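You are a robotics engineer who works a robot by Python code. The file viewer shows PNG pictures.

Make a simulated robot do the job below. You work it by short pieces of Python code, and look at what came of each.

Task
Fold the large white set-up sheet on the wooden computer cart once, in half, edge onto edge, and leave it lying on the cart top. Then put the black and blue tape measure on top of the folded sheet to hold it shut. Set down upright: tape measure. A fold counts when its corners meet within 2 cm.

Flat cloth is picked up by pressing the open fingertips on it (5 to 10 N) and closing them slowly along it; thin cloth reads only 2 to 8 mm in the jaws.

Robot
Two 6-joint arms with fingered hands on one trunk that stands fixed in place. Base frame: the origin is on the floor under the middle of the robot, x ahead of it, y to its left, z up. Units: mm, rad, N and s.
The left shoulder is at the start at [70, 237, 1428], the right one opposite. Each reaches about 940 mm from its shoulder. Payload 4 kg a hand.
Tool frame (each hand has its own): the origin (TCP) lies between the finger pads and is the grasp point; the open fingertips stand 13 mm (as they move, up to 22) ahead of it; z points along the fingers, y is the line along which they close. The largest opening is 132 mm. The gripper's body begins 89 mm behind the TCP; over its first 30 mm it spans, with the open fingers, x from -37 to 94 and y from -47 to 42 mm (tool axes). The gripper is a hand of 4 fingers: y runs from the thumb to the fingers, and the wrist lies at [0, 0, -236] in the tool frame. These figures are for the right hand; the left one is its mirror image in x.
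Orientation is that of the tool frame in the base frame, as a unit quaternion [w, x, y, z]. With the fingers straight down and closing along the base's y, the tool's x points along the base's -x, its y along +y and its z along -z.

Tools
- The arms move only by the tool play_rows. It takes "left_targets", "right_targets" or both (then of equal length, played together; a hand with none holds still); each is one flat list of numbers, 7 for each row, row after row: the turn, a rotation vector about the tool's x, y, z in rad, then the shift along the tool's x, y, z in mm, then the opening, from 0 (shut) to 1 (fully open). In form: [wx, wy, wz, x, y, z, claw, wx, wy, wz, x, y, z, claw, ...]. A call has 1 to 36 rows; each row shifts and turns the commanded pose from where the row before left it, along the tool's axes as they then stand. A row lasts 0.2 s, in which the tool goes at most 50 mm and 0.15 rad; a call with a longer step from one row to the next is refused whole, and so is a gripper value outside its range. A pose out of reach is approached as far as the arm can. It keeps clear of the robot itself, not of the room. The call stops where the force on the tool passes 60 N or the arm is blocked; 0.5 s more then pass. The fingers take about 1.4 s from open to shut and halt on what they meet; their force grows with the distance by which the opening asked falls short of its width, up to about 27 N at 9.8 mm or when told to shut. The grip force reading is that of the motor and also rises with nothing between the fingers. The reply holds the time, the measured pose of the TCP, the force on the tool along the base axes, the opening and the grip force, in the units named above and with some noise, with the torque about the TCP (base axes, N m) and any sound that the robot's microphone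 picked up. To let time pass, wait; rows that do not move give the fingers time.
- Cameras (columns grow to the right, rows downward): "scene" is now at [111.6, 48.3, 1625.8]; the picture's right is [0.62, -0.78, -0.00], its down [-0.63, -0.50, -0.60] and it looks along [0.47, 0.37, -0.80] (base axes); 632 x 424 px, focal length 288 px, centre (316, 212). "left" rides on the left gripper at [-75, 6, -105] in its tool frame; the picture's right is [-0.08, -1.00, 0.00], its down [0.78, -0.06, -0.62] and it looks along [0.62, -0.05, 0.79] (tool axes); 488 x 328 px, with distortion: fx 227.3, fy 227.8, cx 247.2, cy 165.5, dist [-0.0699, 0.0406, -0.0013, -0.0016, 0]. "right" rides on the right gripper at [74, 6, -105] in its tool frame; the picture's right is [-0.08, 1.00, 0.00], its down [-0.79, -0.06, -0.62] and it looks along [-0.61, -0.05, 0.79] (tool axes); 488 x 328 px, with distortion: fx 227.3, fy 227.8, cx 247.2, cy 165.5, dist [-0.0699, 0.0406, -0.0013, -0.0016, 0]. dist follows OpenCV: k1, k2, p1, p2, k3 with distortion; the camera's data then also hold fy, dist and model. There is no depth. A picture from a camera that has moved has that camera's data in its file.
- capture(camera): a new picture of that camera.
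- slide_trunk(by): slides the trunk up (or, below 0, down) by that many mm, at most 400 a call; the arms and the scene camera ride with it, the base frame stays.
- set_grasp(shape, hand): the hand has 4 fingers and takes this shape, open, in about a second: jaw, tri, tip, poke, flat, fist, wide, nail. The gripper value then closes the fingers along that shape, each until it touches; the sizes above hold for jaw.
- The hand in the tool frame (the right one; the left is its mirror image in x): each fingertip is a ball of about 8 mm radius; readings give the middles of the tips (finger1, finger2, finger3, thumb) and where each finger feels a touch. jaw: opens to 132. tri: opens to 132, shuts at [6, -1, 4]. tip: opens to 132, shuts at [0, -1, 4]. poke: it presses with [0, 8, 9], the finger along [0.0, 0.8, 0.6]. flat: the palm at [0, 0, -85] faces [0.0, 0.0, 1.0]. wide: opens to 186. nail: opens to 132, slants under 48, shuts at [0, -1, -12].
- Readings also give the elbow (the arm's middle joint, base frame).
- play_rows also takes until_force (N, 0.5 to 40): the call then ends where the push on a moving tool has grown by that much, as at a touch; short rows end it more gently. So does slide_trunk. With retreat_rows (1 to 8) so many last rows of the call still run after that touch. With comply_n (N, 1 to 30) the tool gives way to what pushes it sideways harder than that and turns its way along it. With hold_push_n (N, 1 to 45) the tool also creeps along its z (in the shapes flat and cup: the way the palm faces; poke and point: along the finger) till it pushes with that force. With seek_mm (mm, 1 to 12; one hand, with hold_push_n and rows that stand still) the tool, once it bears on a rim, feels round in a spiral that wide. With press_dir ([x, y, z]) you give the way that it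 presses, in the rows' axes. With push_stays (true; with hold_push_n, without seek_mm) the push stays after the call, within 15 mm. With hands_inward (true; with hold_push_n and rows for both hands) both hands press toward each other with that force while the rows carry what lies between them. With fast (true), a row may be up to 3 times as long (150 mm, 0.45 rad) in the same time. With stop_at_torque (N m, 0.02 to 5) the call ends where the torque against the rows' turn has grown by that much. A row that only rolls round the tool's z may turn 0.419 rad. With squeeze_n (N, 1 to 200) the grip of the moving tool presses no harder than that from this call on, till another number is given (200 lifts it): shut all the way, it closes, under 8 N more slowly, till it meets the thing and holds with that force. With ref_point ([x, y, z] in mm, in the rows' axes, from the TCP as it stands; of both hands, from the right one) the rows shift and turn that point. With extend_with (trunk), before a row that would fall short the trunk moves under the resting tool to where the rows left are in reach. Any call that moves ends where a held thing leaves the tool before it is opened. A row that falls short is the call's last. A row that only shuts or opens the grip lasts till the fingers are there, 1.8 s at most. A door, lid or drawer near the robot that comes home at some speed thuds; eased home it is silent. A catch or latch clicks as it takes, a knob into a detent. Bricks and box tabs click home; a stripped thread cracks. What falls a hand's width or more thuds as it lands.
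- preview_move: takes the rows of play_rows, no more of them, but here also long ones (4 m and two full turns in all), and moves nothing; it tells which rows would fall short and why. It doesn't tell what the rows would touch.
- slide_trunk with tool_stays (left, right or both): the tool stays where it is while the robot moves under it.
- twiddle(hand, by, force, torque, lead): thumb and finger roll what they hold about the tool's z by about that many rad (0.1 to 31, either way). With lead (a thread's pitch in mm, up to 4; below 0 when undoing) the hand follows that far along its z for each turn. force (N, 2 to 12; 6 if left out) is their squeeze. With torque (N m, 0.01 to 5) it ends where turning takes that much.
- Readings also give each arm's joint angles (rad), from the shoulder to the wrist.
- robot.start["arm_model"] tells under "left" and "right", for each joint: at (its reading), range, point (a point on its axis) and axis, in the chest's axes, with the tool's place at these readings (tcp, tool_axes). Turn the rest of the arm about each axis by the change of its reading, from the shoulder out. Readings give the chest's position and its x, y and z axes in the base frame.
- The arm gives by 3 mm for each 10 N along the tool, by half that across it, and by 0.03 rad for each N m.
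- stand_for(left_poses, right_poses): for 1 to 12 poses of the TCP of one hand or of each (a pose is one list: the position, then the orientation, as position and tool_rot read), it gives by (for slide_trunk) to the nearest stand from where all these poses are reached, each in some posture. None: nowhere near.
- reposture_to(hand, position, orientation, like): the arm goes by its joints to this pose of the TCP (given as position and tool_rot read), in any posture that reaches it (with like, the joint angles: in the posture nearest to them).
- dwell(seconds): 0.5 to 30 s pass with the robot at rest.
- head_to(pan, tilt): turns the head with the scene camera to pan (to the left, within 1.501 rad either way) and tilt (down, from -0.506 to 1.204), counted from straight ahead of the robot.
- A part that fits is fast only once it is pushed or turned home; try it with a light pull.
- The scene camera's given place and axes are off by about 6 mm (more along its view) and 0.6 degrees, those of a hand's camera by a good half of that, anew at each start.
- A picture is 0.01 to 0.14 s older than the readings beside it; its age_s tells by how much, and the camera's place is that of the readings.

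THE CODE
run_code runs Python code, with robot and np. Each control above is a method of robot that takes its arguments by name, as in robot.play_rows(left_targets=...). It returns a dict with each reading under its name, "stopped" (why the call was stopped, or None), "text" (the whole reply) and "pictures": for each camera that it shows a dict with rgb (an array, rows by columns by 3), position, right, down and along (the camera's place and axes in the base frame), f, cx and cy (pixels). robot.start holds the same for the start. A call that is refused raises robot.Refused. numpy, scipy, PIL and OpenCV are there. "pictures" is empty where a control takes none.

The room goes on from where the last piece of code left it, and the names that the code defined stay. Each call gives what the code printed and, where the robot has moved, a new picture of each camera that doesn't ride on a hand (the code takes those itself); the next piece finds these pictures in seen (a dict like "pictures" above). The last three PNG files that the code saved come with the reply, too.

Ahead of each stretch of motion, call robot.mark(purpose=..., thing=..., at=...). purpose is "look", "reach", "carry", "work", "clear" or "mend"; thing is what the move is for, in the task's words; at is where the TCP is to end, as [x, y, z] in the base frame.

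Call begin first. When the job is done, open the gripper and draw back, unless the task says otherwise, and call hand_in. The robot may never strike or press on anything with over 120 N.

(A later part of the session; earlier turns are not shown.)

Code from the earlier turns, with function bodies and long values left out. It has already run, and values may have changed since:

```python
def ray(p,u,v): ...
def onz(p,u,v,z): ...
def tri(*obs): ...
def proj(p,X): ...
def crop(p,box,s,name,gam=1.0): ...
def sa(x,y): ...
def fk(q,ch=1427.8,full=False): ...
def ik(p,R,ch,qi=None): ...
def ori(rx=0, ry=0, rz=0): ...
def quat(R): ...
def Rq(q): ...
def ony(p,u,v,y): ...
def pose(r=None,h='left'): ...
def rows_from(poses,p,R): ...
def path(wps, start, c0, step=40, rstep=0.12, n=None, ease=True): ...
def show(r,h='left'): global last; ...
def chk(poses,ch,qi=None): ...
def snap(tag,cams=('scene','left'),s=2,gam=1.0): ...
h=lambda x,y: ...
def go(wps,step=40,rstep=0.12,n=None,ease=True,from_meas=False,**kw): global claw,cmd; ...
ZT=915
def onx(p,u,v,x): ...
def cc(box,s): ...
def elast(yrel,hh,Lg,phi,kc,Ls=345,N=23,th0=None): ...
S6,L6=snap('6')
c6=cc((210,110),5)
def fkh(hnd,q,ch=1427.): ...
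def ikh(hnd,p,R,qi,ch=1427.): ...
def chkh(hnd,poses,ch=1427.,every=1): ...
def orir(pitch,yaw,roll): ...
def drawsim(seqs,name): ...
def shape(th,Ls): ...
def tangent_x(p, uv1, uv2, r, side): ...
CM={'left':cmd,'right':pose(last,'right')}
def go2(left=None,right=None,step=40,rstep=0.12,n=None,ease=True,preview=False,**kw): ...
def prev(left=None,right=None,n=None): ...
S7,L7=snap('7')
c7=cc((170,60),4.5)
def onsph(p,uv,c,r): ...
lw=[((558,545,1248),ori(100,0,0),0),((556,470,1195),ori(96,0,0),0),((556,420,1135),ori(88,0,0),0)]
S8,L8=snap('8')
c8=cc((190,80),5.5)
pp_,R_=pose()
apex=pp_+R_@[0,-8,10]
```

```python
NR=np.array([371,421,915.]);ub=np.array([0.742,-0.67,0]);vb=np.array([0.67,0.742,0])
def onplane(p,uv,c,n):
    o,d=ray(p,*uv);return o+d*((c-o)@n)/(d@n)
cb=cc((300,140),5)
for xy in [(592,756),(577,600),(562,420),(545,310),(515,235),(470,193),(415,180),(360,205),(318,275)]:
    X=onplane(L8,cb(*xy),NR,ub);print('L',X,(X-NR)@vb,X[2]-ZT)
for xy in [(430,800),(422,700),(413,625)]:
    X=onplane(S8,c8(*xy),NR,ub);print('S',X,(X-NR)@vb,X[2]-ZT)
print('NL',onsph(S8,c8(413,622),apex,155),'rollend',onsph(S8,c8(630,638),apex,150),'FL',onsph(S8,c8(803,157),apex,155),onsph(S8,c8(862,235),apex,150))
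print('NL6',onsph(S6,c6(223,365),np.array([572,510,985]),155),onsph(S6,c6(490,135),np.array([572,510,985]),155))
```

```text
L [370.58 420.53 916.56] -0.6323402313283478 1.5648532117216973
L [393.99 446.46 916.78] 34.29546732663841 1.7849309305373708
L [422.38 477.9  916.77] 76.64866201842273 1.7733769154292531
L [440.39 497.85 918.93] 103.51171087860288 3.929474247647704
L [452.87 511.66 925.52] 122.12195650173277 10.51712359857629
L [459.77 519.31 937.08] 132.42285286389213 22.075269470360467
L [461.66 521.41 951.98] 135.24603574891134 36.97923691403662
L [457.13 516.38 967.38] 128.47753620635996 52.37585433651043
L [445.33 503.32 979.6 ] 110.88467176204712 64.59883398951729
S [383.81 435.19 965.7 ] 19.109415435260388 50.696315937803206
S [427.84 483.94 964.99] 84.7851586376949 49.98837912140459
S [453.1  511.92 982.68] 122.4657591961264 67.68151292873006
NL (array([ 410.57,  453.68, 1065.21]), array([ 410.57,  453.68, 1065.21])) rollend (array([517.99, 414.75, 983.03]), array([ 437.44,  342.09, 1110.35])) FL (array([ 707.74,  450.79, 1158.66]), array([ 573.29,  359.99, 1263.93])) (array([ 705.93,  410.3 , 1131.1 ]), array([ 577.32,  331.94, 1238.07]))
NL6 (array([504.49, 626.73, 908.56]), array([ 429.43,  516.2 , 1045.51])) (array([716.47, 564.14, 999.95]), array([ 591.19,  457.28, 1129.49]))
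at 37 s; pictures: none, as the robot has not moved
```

```python
Cb=np.array([482,323,915.])
def onc(v,hh,u=0): return Cb+vb*v+ub*u+[0,0,hh]
lw=[(onc(108,180,-6),ori(85,0,-20),0),(onc(95,125,0),ori(82,0,-36),0)]
print([w[0] for w in lw])
print(prev(lw+[(onc(72,45),ori(68,0,-40),0)]))
chkh('left',lw+[(onc(72,45),ori(68,0,-40),0)])
t=prev(lw)
if 'every row' in t:
    r=go2(left=lw,step=12,rstep=0.06)
    S9,L9=snap('9')
    crop(S9,(220,110,400,280),6,'a.png',1.5)
```

```text
[array([ 549.91,  407.16, 1095.  ]), array([ 545.65,  393.49, 1040.  ])]
7 rows: every row is in reach
[ 550.  407. 1095.] [ 0.08 -0.15  0.    1.7  -1.55 -1.23  1.32] 0.0 elb [ 129.  184. 1076.] wr [ 469.  186. 1116.]
[ 546.  393. 1040.] [-0.1  -0.1   0.    1.77 -1.43 -0.95  1.34] 0.0 elb [  65.  200. 1069.] wr [ 408.  204. 1073.]
[530. 376. 960.] [-0.15 -0.09  0.    1.75 -1.15 -0.93  1.22] 0.0 elb [  47.  206. 1070.] wr [ 389.  209. 1049.]
t 40.5 stopped None
  position [546.6, 393.4, 1039.8]
  tool_rot [0.2, 0.236, 0.715, 0.627]
  wrist_force [0.1, 0.2, 0.7]
  wrist_torque [0.0, -0.01, 0.02]
  finger_gap 0.0
  grip_force 27.2
  fingertips [[-23.3, -8.0, -0.4], [-0.1, 16.1, 8.1], [23.1, -8.6, -0.9], [-0.4, 3.3, -1.7]]
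  joint angles [-0.101, -0.099, 0.0, 1.772, -1.429, -0.951, 1.34]
  chest [-0.0, -1.0, 1427.0]
  > left joints allow a turn about the tool's z of: [4.363, -1.571]
at 41 s; pictures: scene, scene.png, left.png, a.png
```

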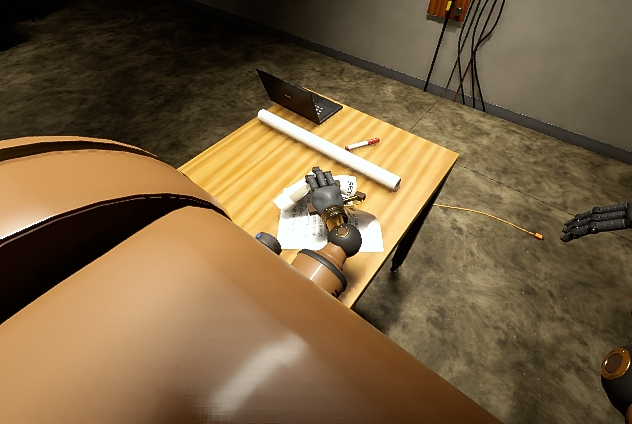

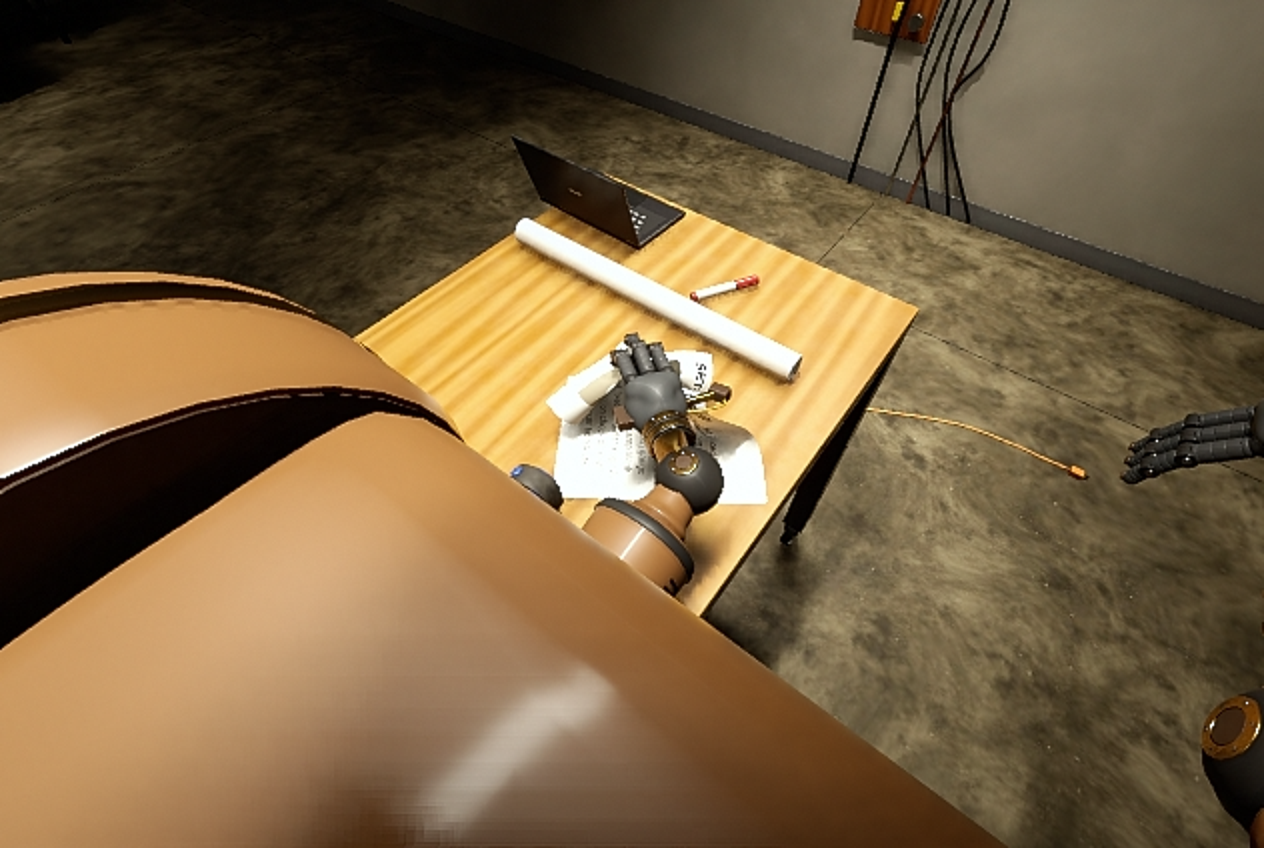

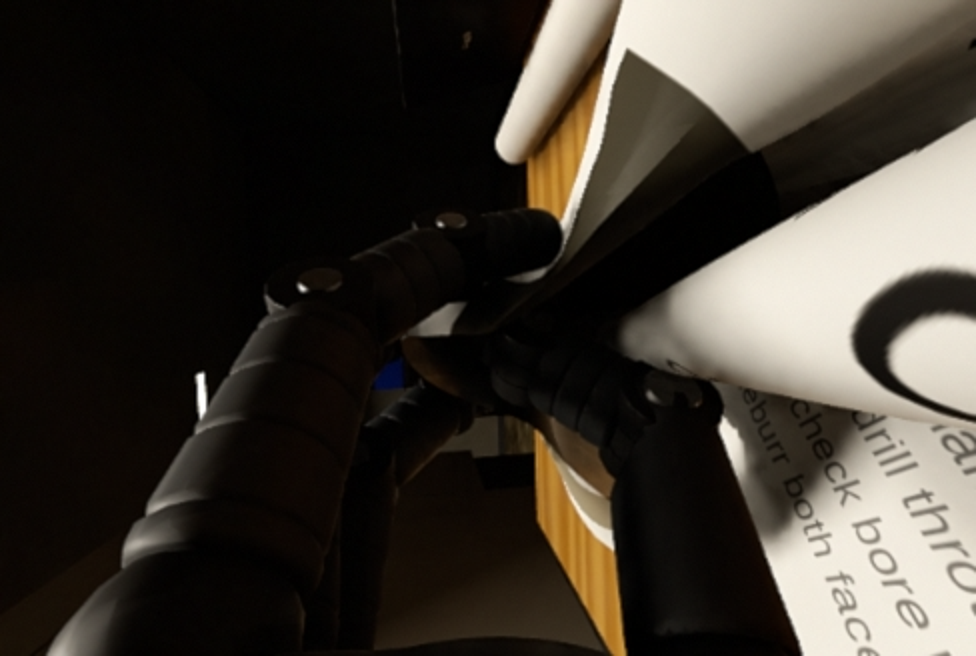

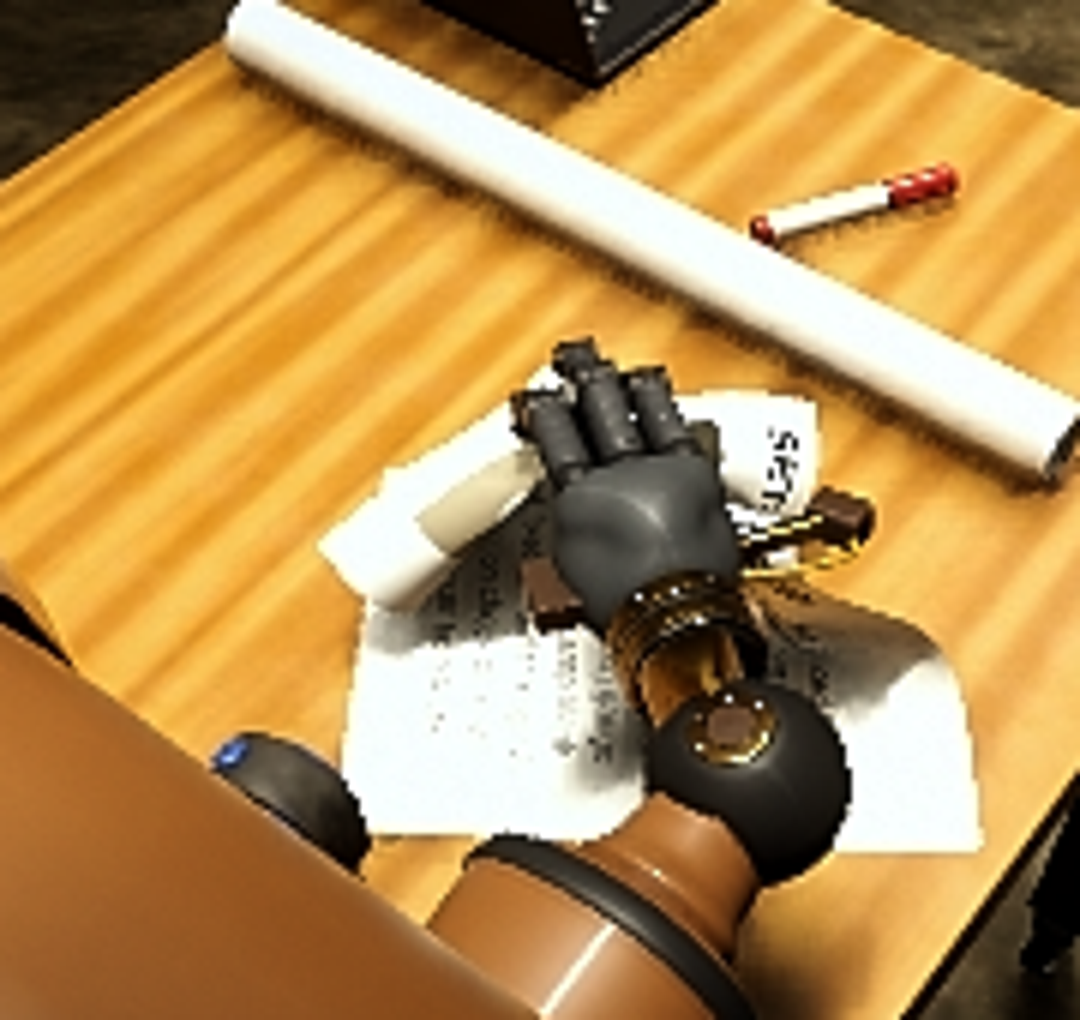

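```python
c9=cc((220,110),6)
print('NR',onz(S9,*c9(338,830),ZT),'FR',onz(S9,*c9(983,850),ZT),onz(S9,*c9(370,832),ZT),onz(S9,*c9(350,720),ZT),onz(S9,*c9(365,610),ZT))
r=robot.play_rows(left_targets=[0,0,0,0,0,0,0.0]*4,squeeze_n=6);show(r)
S10,L10=snap('10')
crop(S10,(220,110,400,280),6,'a.png',1.5)
```

```text
NR [362.37 391.94 915.  ] FR [541.7  148.09 915.  ] [370.94 379.38 915.  ] [411.52 429.97 915.  ] [466.38 470.46 915.  ]
t 42.0 stopped None
  position [546.9, 393.2, 1040.1]
  tool_rot [0.2, 0.235, 0.716, 0.627]
  wrist_force [-0.3, -1.1, 1.0]
  wrist_torque [0.02, -0.04, -0.01]
  finger_gap 0.0
  grip_force 6.4
  fingertips [[-23.4, -1.5, 2.7], [-0.1, 15.3, 9.4], [23.0, -1.0, 3.1], [0.4, 0.6, -0.1]]
  joint angles [-0.099, -0.099, 0.0, 1.772, -1.429, -0.951, 1.339]
  chest [0.1, -1.1, 1427.0]
  > left joints allow a turn about the tool's z of: [4.363, -1.571]
at 42 s; pictures: scene, scene.png, left.png, a.png
```

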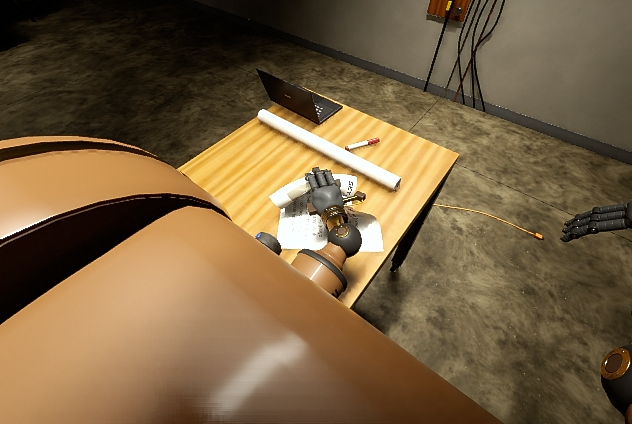

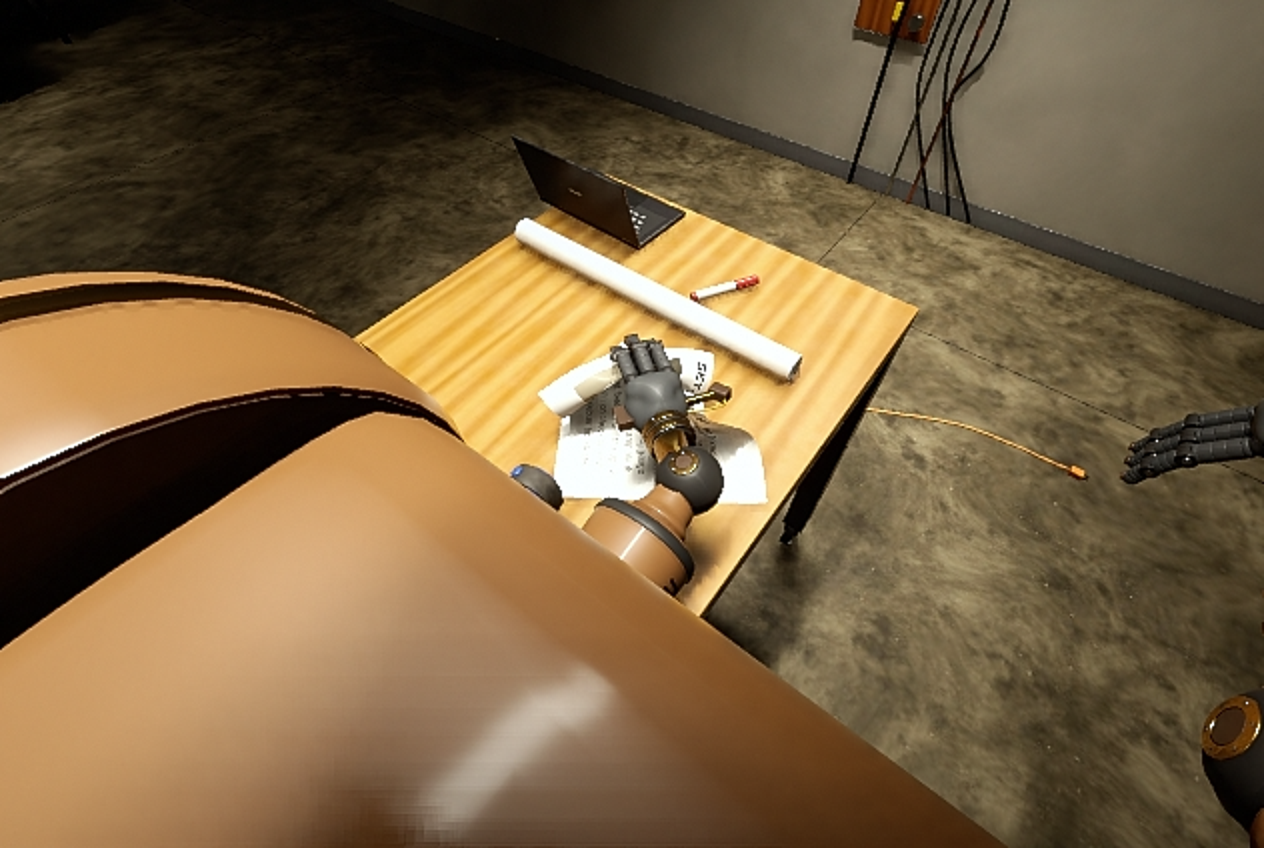

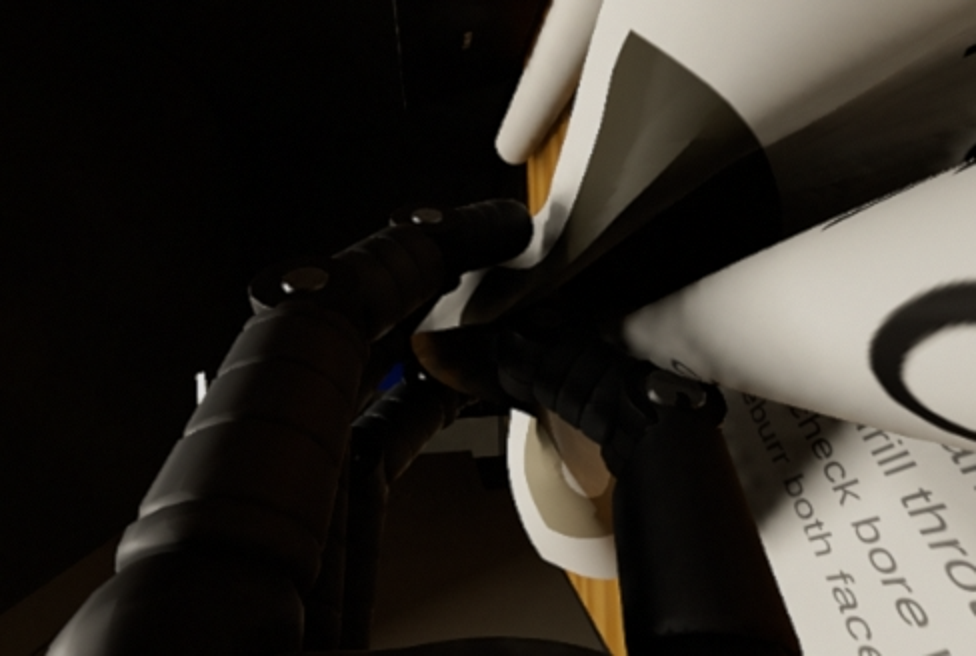

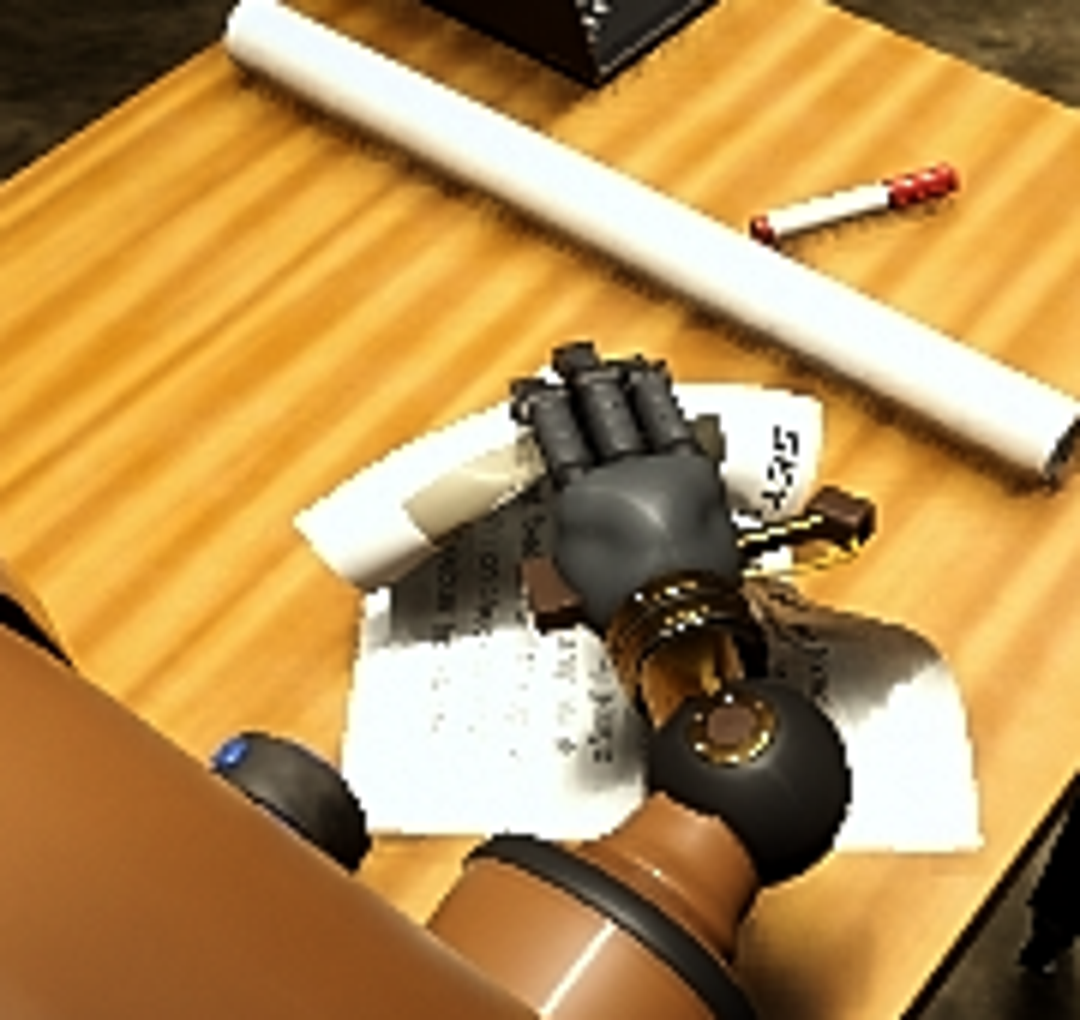

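```python
lw=[((550,425,1130),ori(92,0,-26),0),((553,480,1230),ori(110,0,-8),0),((555,525,1295),ori(128,0,5),0)]
print(prev(lw));chkh('left',lw)
t=prev(lw)
if 'every row' in t:
    robot.mark(purpose='mend',thing='set-up sheet',at=[555,525,1295])
    r=go2(left=lw,step=20,rstep=0.08,squeeze_n=9)
    S11,L11=snap('11')
    crop(S11,(190,20,400,250),5,'a.png',1.0)
```

```text
8 rows: every row is in reach
[ 550  425 1130] [ 0.02 -0.08  0.    1.79 -1.57 -1.11  1.32] 0.0 elb [ 107.  209. 1071.] wr [ 446.  213. 1122.]
[ 553  480 1230] [ 0.24  0.06  0.    1.6  -1.82 -1.35  1.36] 0.0 elb [ 185.  259. 1087.] wr [ 522.  260. 1149.]
[ 555  525 1295] [ 0.39  0.23  0.    1.37 -2.02 -1.49  1.4 ] 0.0 elb [ 231.  317. 1116.] wr [ 571.  339. 1150.]
t 46.1 stopped None
  position [556.1, 525.3, 1295.3]
  tool_rot [-0.04, -0.016, 0.435, 0.899]
  wrist_force [0.3, -0.5, 0.4]
  wrist_torque [-0.02, 0.0, -0.03]
  finger_gap 0.0
  grip_force 9.0
  fingertips [[-22.0, -1.6, 2.4], [0.1, 13.1, 8.8], [23.2, -0.7, 4.2], [0.4, 0.6, -0.1]]
  joint angles [0.387, 0.229, 0.0, 1.367, -2.021, -1.482, 1.396]
  chest [0.4, -1.0, 1427.0]
  > left joints allow a turn about the tool's z of: [4.363, -1.571]
at 48 s; pictures: scene, scene.png, left.png, a.png
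```

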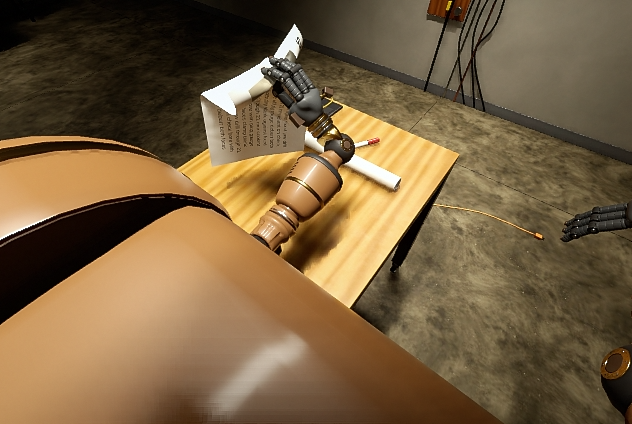

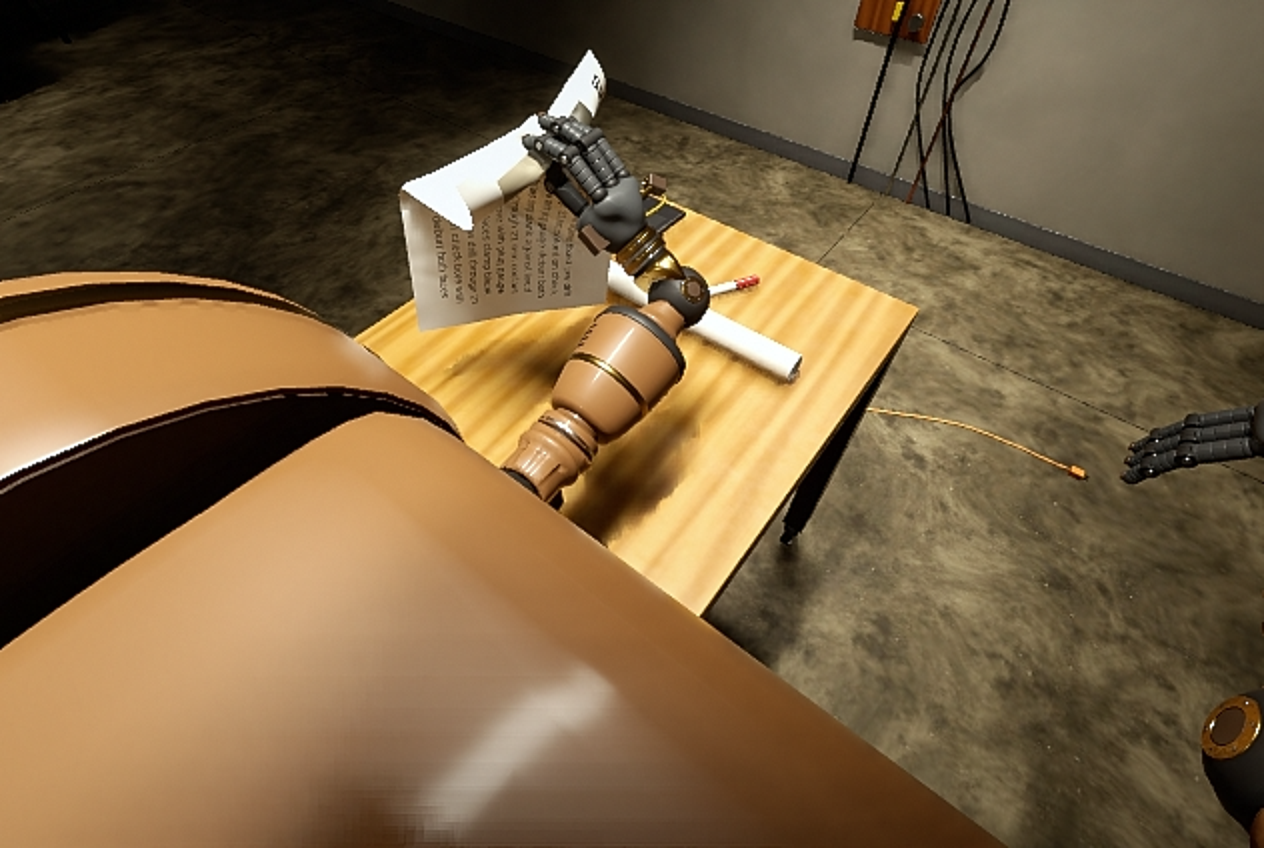

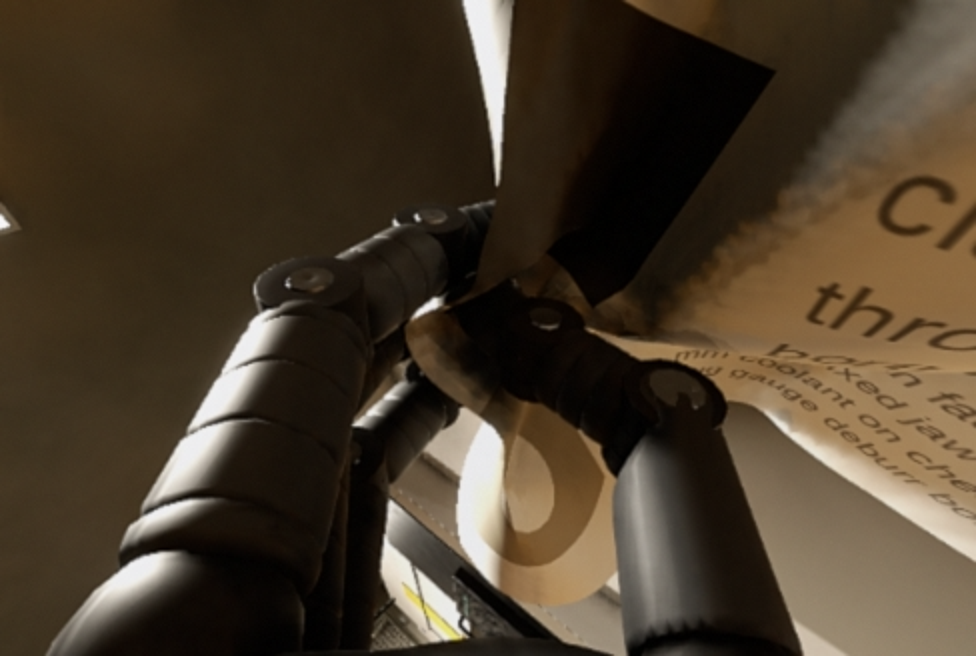

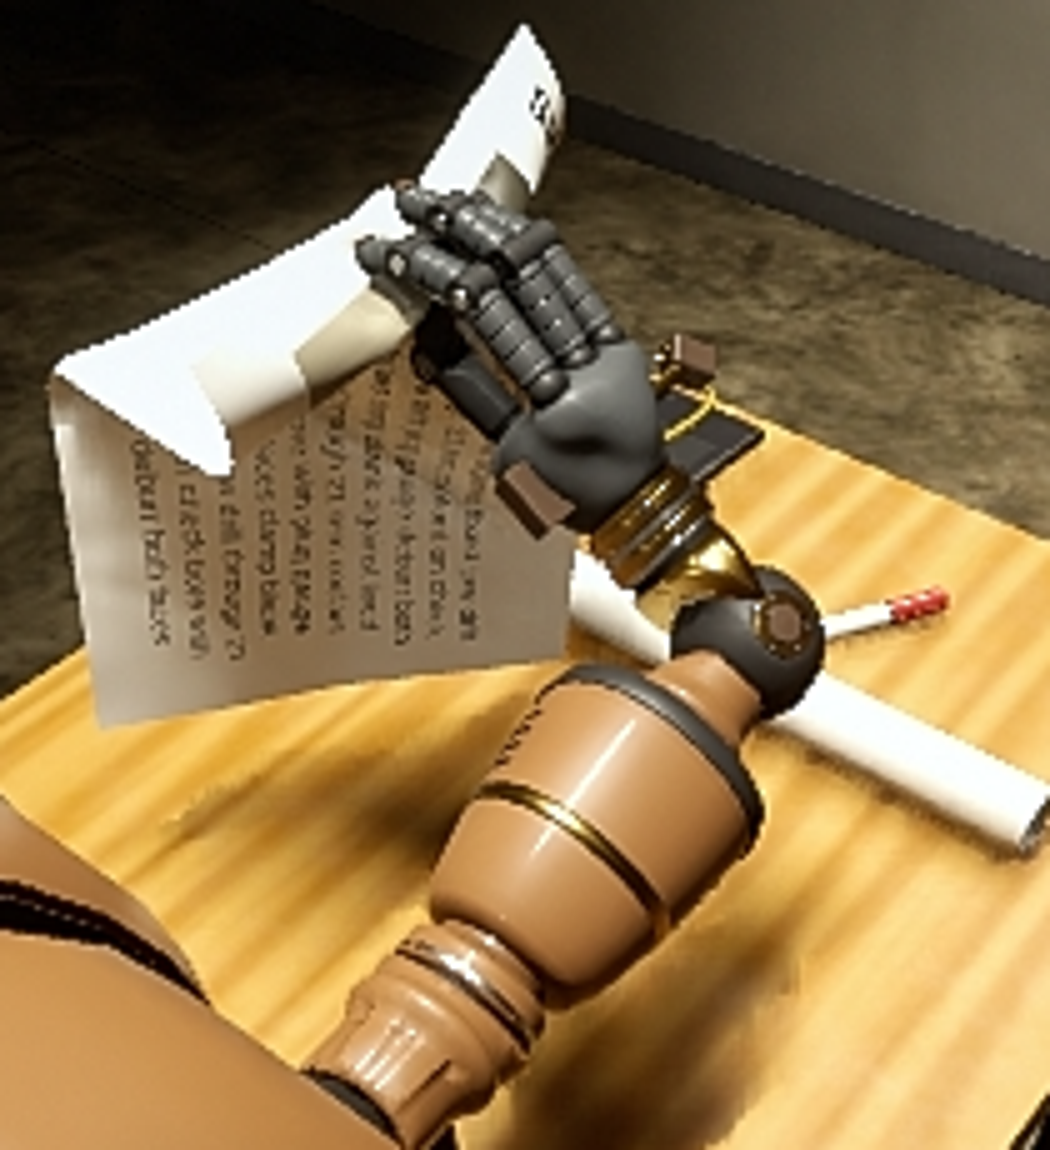

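```python
c11=cc((190,20),5)
pp_,R_=pose();apex=pp_+R_@[0,-8,10];print(apex)
for r_ in (335,345,355,365):
    a=onsph(S11,c11(103,728),apex,r_)[0];b=onsph(S11,c11(563,655),apex,r_)[0];print(r_,a,b,np.linalg.norm(a-b))
print('shadow',onz(S11,*c11(165,835),ZT),onz(S11,*c11(300,790),ZT),onz(S11,*c11(420,745),ZT))
print('near bend',onsph(S11,c11(52,375),apex,190),'FL',onsph(S11,c11(523,22),apex,155))
print('tri faces',tri((S11,*c11(140,470)),(L11,*h(890,452))), 'coolant')
print('hand shadow',onz(S11,*c11(680,1010),ZT))
```

```text
[ 555.    538.06 1295.24]
335 [ 405.64  680.09 1031.14] [667.67 548.3  979.92] 297.74733147284064
345 [ 410.42  690.34 1021.5 ] [674.49 554.42 972.  ] 301.0967048301162
355 [ 415.03  700.26 1012.17] [681.22 560.48 964.19] 304.4636385368968
365 [ 419.52  709.9  1003.1 ] [687.88 566.46 956.47] 307.8381939038499
shadow [423.08 690.69 915.  ] [507.35 650.51 915.  ] [589.61 616.41 915.  ]
near bend (array([ 451.97,  684.75, 1232.26]), array([ 368.26,  528.3 , 1328.92])) FL (array([ 696.67,  579.82, 1342.25]), array([ 544.31,  441.45, 1415.98]))
tri faces (array([ 467.65,  656.99, 1169.77]), [np.float64(10.390318399847041), np.float64(10.390318399846997)]) coolant
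hand shadow [522.03 336.99 915.  ]
at 48 s; pictures: none, as the robot has not moved
```

```python
lw=[((560,515,1275),ori(133,0,22),0),((562,470,1215),ori(126,0,24),0),((562,415,1160),ori(112,0,20),0)]
t=prev(lw);print(t);chkh('left',lw)
if 'every row' in t:
    robot.mark(purpose='work',thing='set-up sheet',at=[562,400,935])
    r=go2(left=lw,step=14,rstep=0.06)
    S12,L12=snap('12')
    crop(S12,(190,70,400,260),5,'a.png',1.0)
```

```text
6 rows: every row is in reach
[ 560  515 1275] [ 0.58  0.21  0.    0.97 -2.16 -1.78  1.4 ] 0.0 elb [ 287.  310. 1150.] wr [ 625.  355. 1114.]
[ 562  470 1215] [ 0.64  0.09  0.    0.77 -2.11 -1.95  1.49] 0.0 elb [ 308.  270. 1160.] wr [ 640.  295. 1076.]
[ 562  415 1160] [ 0.63 -0.04  0.    0.79 -1.96 -1.98  1.58] 0.0 elb [ 305.  221. 1155.] wr [ 637.  209. 1071.]
t 54.2 stopped None
  position [561.9, 415.4, 1160.3]
  tool_rot [-0.143, -0.097, 0.547, 0.819]
  wrist_force [-0.3, -1.2, -0.7]
  wrist_torque [-0.02, -0.02, -0.01]
  finger_gap 0.0
  grip_force 9.2
  fingertips [[-23.5, -0.6, 3.2], [0.1, 13.1, 8.8], [23.2, -0.7, 4.2], [0.4, 0.6, -0.1]]
  joint angles [0.625, -0.044, 0.0, 0.791, -1.965, -1.981, 1.576]
  chest [0.4, -1.0, 1427.0]
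  > left joints allow a turn about the tool's z of: [4.538, -1.396]
at 55 s; pictures: scene, scene.png, left.png, a.png
```

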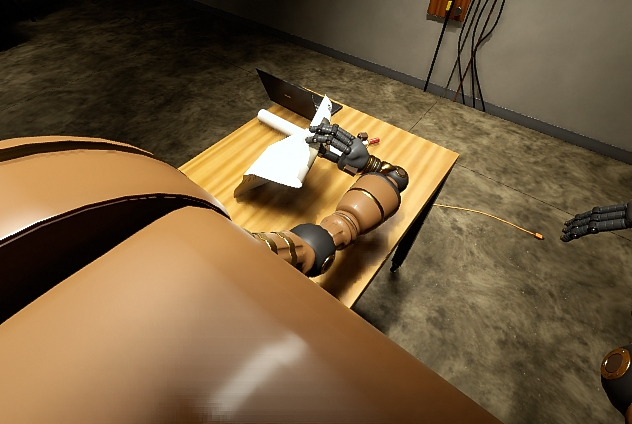

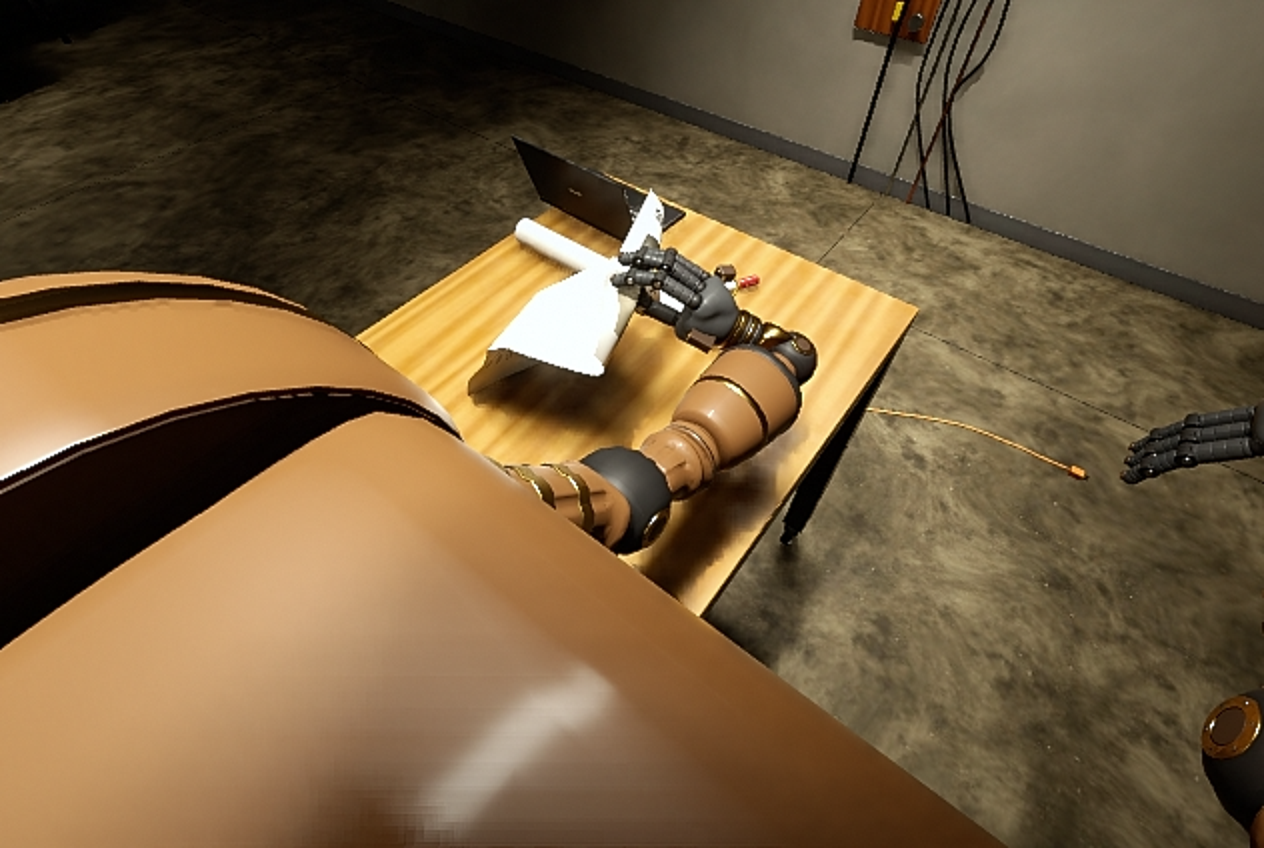

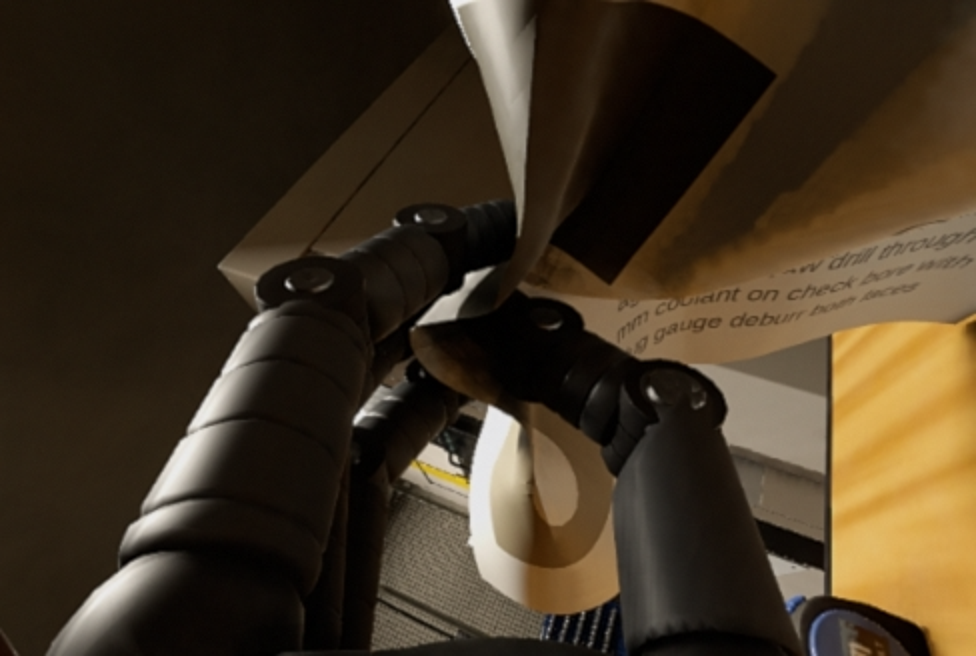

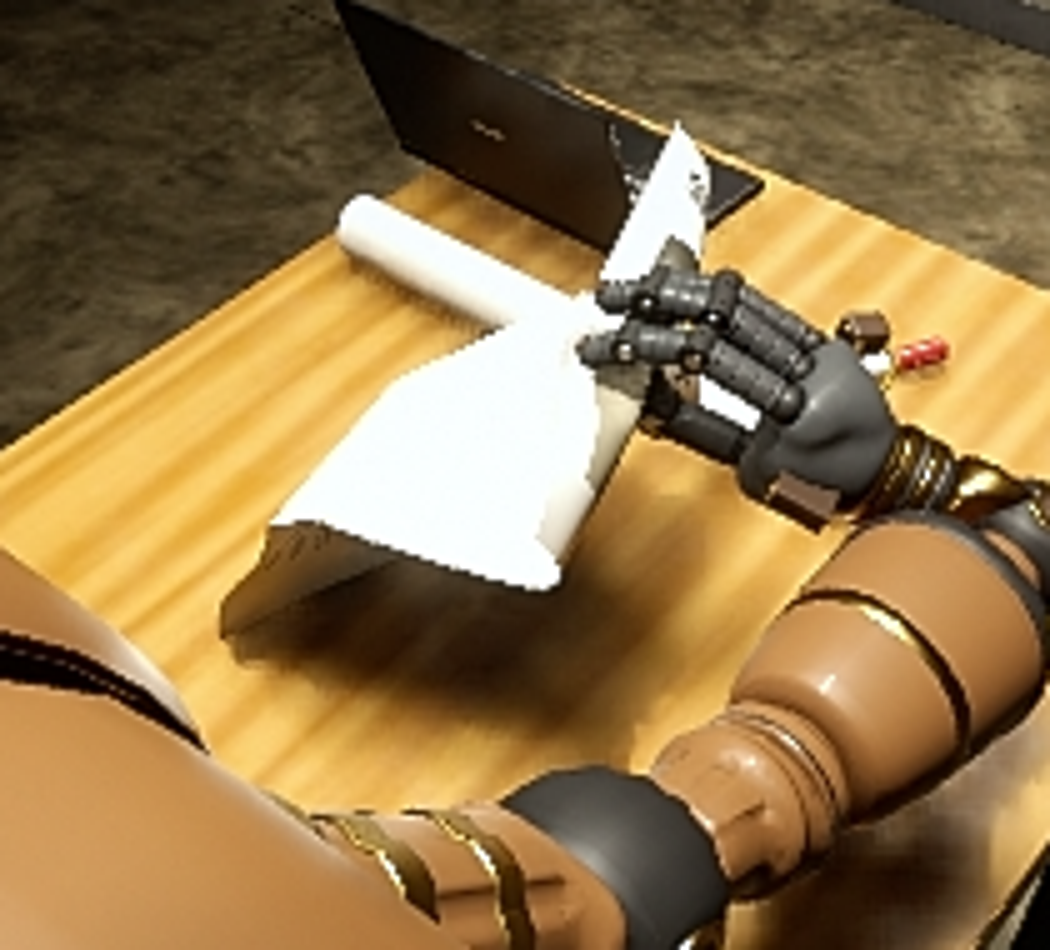

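```python
c12=cc((190,70),5)
pp_,R_=pose();apex=pp_+R_@[0,-8,10];print(apex)
print('corner',onz(S12,*c12(222,638),ZT),onsph(S12,c12(222,638),apex,350)[0],tri((S12,*c12(222,638)),(L12,*h(968,322))))
print('edge',onz(S12,*c12(310,595),ZT),onz(S12,*c12(400,557),ZT),'shadow',onz(S12,*c12(235,660),ZT))
print('arch',onsph(S12,c12(272,525),apex,230)[0],onsph(S12,c12(395,380),apex,230)[0])
lw=[((562,395,1120),ori(85,2,15),0),((562,375,1075),ori(50,5,10),0),((562,365,1035),ori(15,8,8),0),((562,375,1010),ori(-15,6,6),0)]
print(prev(lw,n=20));chkh('left',path(lw,CM['left'],0,40,0.2))
```

```text
[ 557.72  426.97 1156.74]
corner [415.51 626.32 915.  ] [418.02 631.1  909.12] (array([411.5 , 616.77, 918.21]), [np.float64(5.4951676622717995), np.float64(5.495167662271764)])
edge [476.58 608.76 915.  ] [538.17 586.06 915.  ] shadow [408.27 606.03 915.  ]
arch [ 443.93  577.99 1025.8 ] [ 581.85  613.12 1023.82]
20 rows: every row is in reach
[ 562.  412. 1154.] [ 0.61 -0.06  0.    0.84 -1.92 -1.96  1.57] 0.0 elb [ 300.  215. 1152.] wr [ 635.  200. 1080.]
[ 562.  406. 1143.] [ 0.58 -0.09  0.    0.94 -1.83 -1.92  1.54] 0.0 elb [ 291.  204. 1145.] wr [ 630.  184. 1099.]
[ 562.  399. 1128.] [ 0.54 -0.12  0.    1.08 -1.7  -1.88  1.51] 0.0 elb [ 279.  193. 1138.] wr [ 621.  170. 1126.]
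[ 562.  392. 1113.] [ 0.5  -0.14  0.    1.22 -1.56 -1.85  1.46] 0.0 elb [ 268.  185. 1132.] wr [ 610.  164. 1154.]
[ 562.  385. 1100.] [ 0.48 -0.15  0.    1.34 -1.41 -1.84  1.42] 0.0 elb [ 260.  183. 1127.] wr [ 598.  166. 1181.]
[ 562.  379. 1087.] [ 0.45 -0.14  0.    1.45 -1.23 -1.85  1.38] 0.0 elb [ 253.  187. 1122.] wr [ 586.  177. 1206.]
[ 562.  375. 1074.] [ 0.43 -0.1   0.    1.56 -1.02 -1.88  1.35] 0.0 elb [ 248.  199. 1117.] wr [ 572.  196. 1228.]
[ 562.  371. 1061.] [ 0.42 -0.04  0.    1.63 -0.78 -1.94  1.38] 0.0 elb [ 245.  222. 1114.] wr [ 562.  222. 1245.]
[ 562.  367. 1049.] [ 0.41  0.05  0.    1.69 -0.5  -1.99  1.45] 0.0 elb [ 240.  254. 1111.] wr [ 551.  253. 1256.]
[ 562.  365. 1038.] [ 0.39  0.16  0.    1.73 -0.19 -2.    1.55] 0.0 elb [ 232.  294. 1111.] wr [ 541.  290. 1261.]
[ 562.  366. 1028.] [ 0.37  0.29  0.    1.72  0.15 -1.97  1.67] 0.0 elb [ 223.  338. 1118.] wr [ 536.  333. 1260.]
[ 562.  369. 1019.] [ 0.35  0.41  0.    1.67  0.47 -1.89  1.75] 0.0 elb [ 213.  381. 1131.] wr [ 533.  380. 1253.]
[ 562.  373. 1013.] [ 0.34  0.5   0.    1.62  0.69 -1.81  1.77] 0.0 elb [ 204.  408. 1141.] wr [ 532.  416. 1243.]
[ 562.  375. 1010.] [ 0.34  0.53  0.    1.58  0.79 -1.77  1.76] 0.0 elb [ 201.  419. 1146.] wr [ 531.  433. 1237.]
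at 55 s; pictures: scene
```

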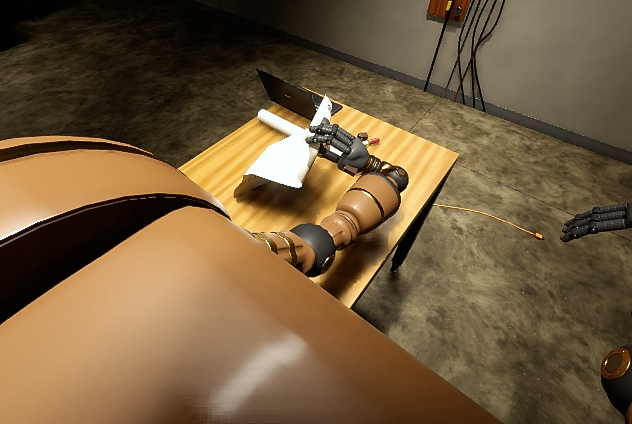

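```python
lw=[((564,378,1160),ori(92,2,14),0),((566,350,1145),ori(68,5,8),0),((566,335,1105),ori(48,9,5),0),((566,335,1065),ori(32,10,4),0)]
t=prev(lw,n=20);print(t);chkh('left',path(lw,CM['left'],0,40,0.2))
```

```text
20 rows: left hand would fall short: row 9, 10, 11, 12, 13, 14, 15, 16 (row 9: the arm would meet the robot's body; short by 6.0 mm and 0.07 rad; another posture of the arm reaches the last pose; with extend_with the robot looks for a place from which the rows are in reach)
[ 562.  408. 1160.] [ 0.6  -0.07  0.    0.87 -1.94 -1.95  1.55] 0.0 elb [ 297.  212. 1150.] wr [ 634.  196. 1084.]
[ 563.  394. 1160.] [ 0.56 -0.12  0.    1.01 -1.88 -1.9   1.49] 0.0 elb [ 285.  195. 1142.] wr [ 626.  171. 1113.]
[ 564.  378. 1160.] [ 0.52 -0.18  0.    1.18 -1.8  -1.84  1.42] 0.0 elb [ 271.  174. 1136.] wr [ 613.  147. 1152.]
[ 565.  365. 1157.] [ 0.49 -0.22  0.    1.33 -1.69 -1.8   1.35] 0.0 elb [ 261.  158. 1133.] wr [ 599.  133. 1189.]
[ 566.  354. 1149.] [ 0.46 -0.25  0.    1.45 -1.56 -1.77  1.29] 0.0 elb [ 253.  147. 1131.] wr [ 584.  130. 1220.]
[ 566.  345. 1138.] [ 0.44 -0.26  0.    1.56 -1.41 -1.77  1.23] 0.0 elb [ 246.  143. 1128.] wr [ 568.  134. 1245.]
[ 566.  337. 1117.] [ 0.41 -0.25  0.    1.65 -1.22 -1.79  1.22] 0.0 elb [ 237.  147. 1122.] wr [ 553.  147. 1257.]
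[ 566.  335. 1094.] [ 0.39 -0.19  0.    1.72 -0.99 -1.83  1.23] 0.0 elb [ 233.  169. 1114.] wr [ 541.  173. 1264.]
[ 566.  335. 1075.] [ 0.38 -0.12  0.    1.75 -0.79 -1.88  1.28] 0.0 elb [ 230.  193. 1108.] wr [ 536.  197. 1264.]
[ 566.  335. 1065.] [ 0.37 -0.09  0.    1.76 -0.69 -1.9   1.31] 0.0 elb [ 228.  206. 1106.] wr [ 534.  209. 1262.]
at 55 s; pictures: scene
```

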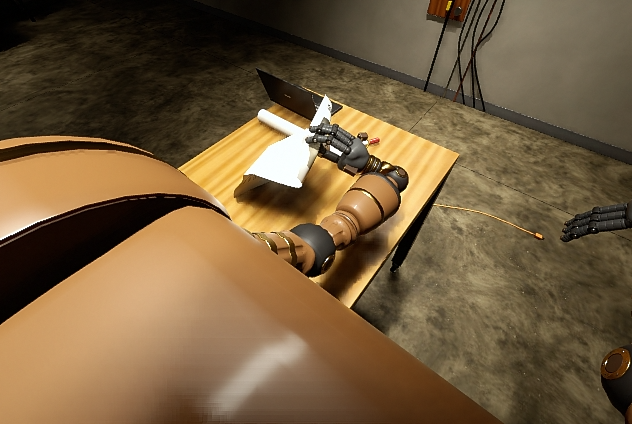

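```python
lw=[((564,388,1162),ori(92,2,14),0),((566,368,1150),ori(66,6,8),0),((566,348,1118),ori(44,11,5),0),((566,338,1080),ori(28,13,4),0)]
t=prev(lw,n=24);print(t)
if 'every row' in t:
    r=go2(left=lw,step=14,rstep=0.08)
    S13,L13=snap('13')
    crop(S13,(190,70,400,260),5,'a.png',1.0)
```

```text
24 rows: left hand would fall short: row 13, 14, 15, 16, 17, 18, 19 (row 13: the arm would meet the robot's body; short by 3.0 mm and 0.07 rad; another posture of the arm reaches the last pose; with extend_with the robot looks for a place from which the rows are in reach)
at 55 s; pictures: scene
```

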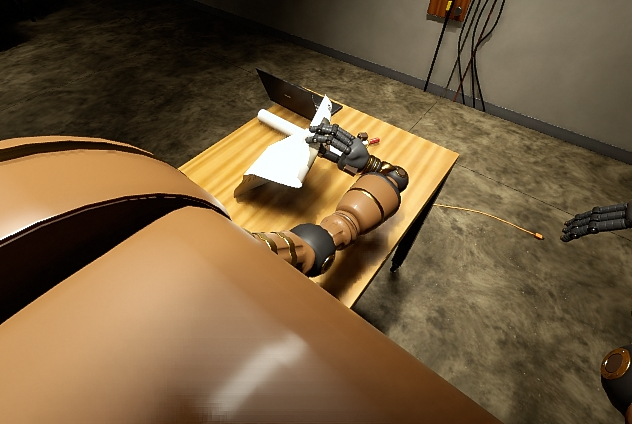

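```python
for dy in (6,12,18,24,30):
    lw=[((564,388+dy*.5,1162),ori(92,2,14),0),((566,368+dy,1150),ori(66,6,8),0),((566,348+dy,1118),ori(44,11,5),0),((566,338+dy*.3,1080),ori(28,13,4),0)]
    PP=path(lw,CM['left'],0,14,0.08)
    t=robot.preview_move(left_targets=rows_from(PP,*CM['left']))['text'];print(dy,len(PP),t[:150])
    if 'every row' in t: break
chkh('left',PP,every=3)
if 'every row' in t:
    r=go2(left=lw,step=14,rstep=0.08)
    S13,L13=snap('13')
    crop(S13,(190,70,400,260),5,'a.png',1.0)
```

```text
6 22 every row is in reach
left fingertips at the last pose, as now bent (base frame): [[589.0, 340.0, 1082.0], [567.0, 357.0, 1079.0], [545.0, 343.0, 1072
[ 562.  413. 1160.] [ 0.61 -0.05  0.    0.82 -1.95 -1.97  1.56] 0.0 elb [ 301.  218. 1153.] wr [ 636.  204. 1077.]
[ 563.  398. 1162.] [ 0.55 -0.12  0.    1.07 -1.85 -1.87  1.47] 0.0 elb [ 281.  195. 1139.] wr [ 623.  173. 1124.]
[ 564.  387. 1161.] [ 0.5  -0.17  0.    1.28 -1.72 -1.8   1.37] 0.0 elb [ 266.  176. 1132.] wr [ 606.  155. 1174.]
[ 566.  380. 1156.] [ 0.47 -0.2   0.    1.46 -1.55 -1.77  1.27] 0.0 elb [ 256.  166. 1128.] wr [ 586.  153. 1218.]
[ 566.  371. 1147.] [ 0.44 -0.2   0.    1.61 -1.34 -1.78  1.19] 0.0 elb [ 249.  165. 1124.] wr [ 565.  161. 1256.]
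[ 566.  360. 1129.] [ 0.42 -0.18  0.    1.73 -1.1  -1.82  1.17] 0.0 elb [ 242.  174. 1118.] wr [ 545.  178. 1279.]
[ 566.  348. 1104.] [ 0.39 -0.1   0.    1.81 -0.81 -1.9   1.22] 0.0 elb [ 235.  200. 1110.] wr [ 529.  205. 1288.]
[ 566.  340. 1080.] [ 0.37 -0.03  0.    1.84 -0.56 -1.93  1.31] 0.0 elb [ 228.  226. 1104.] wr [ 521.  228. 1283.]
t 59.3 stopped None
  position [566.0, 339.1, 1079.4]
  tool_rot [0.1, -0.007, 0.963, 0.249]
  wrist_force [-0.3, -0.5, 0.5]
  wrist_torque [0.01, 0.01, 0.03]
  finger_gap 0.0
  grip_force 8.4
  fingertips [[-23.5, -0.6, 3.2], [0.1, 13.1, 8.8], [23.2, -0.7, 4.2], [-0.4, 0.0, 0.5]]
  joint angles [0.367, -0.033, 0.0, 1.84, -0.576, -1.93, 1.311]
  chest [0.4, -0.9, 1427.0]
  > left joints allow a turn about the tool's z of: [4.189, -1.571]
at 59 s; pictures: scene, scene.png, left.png, a.png
```

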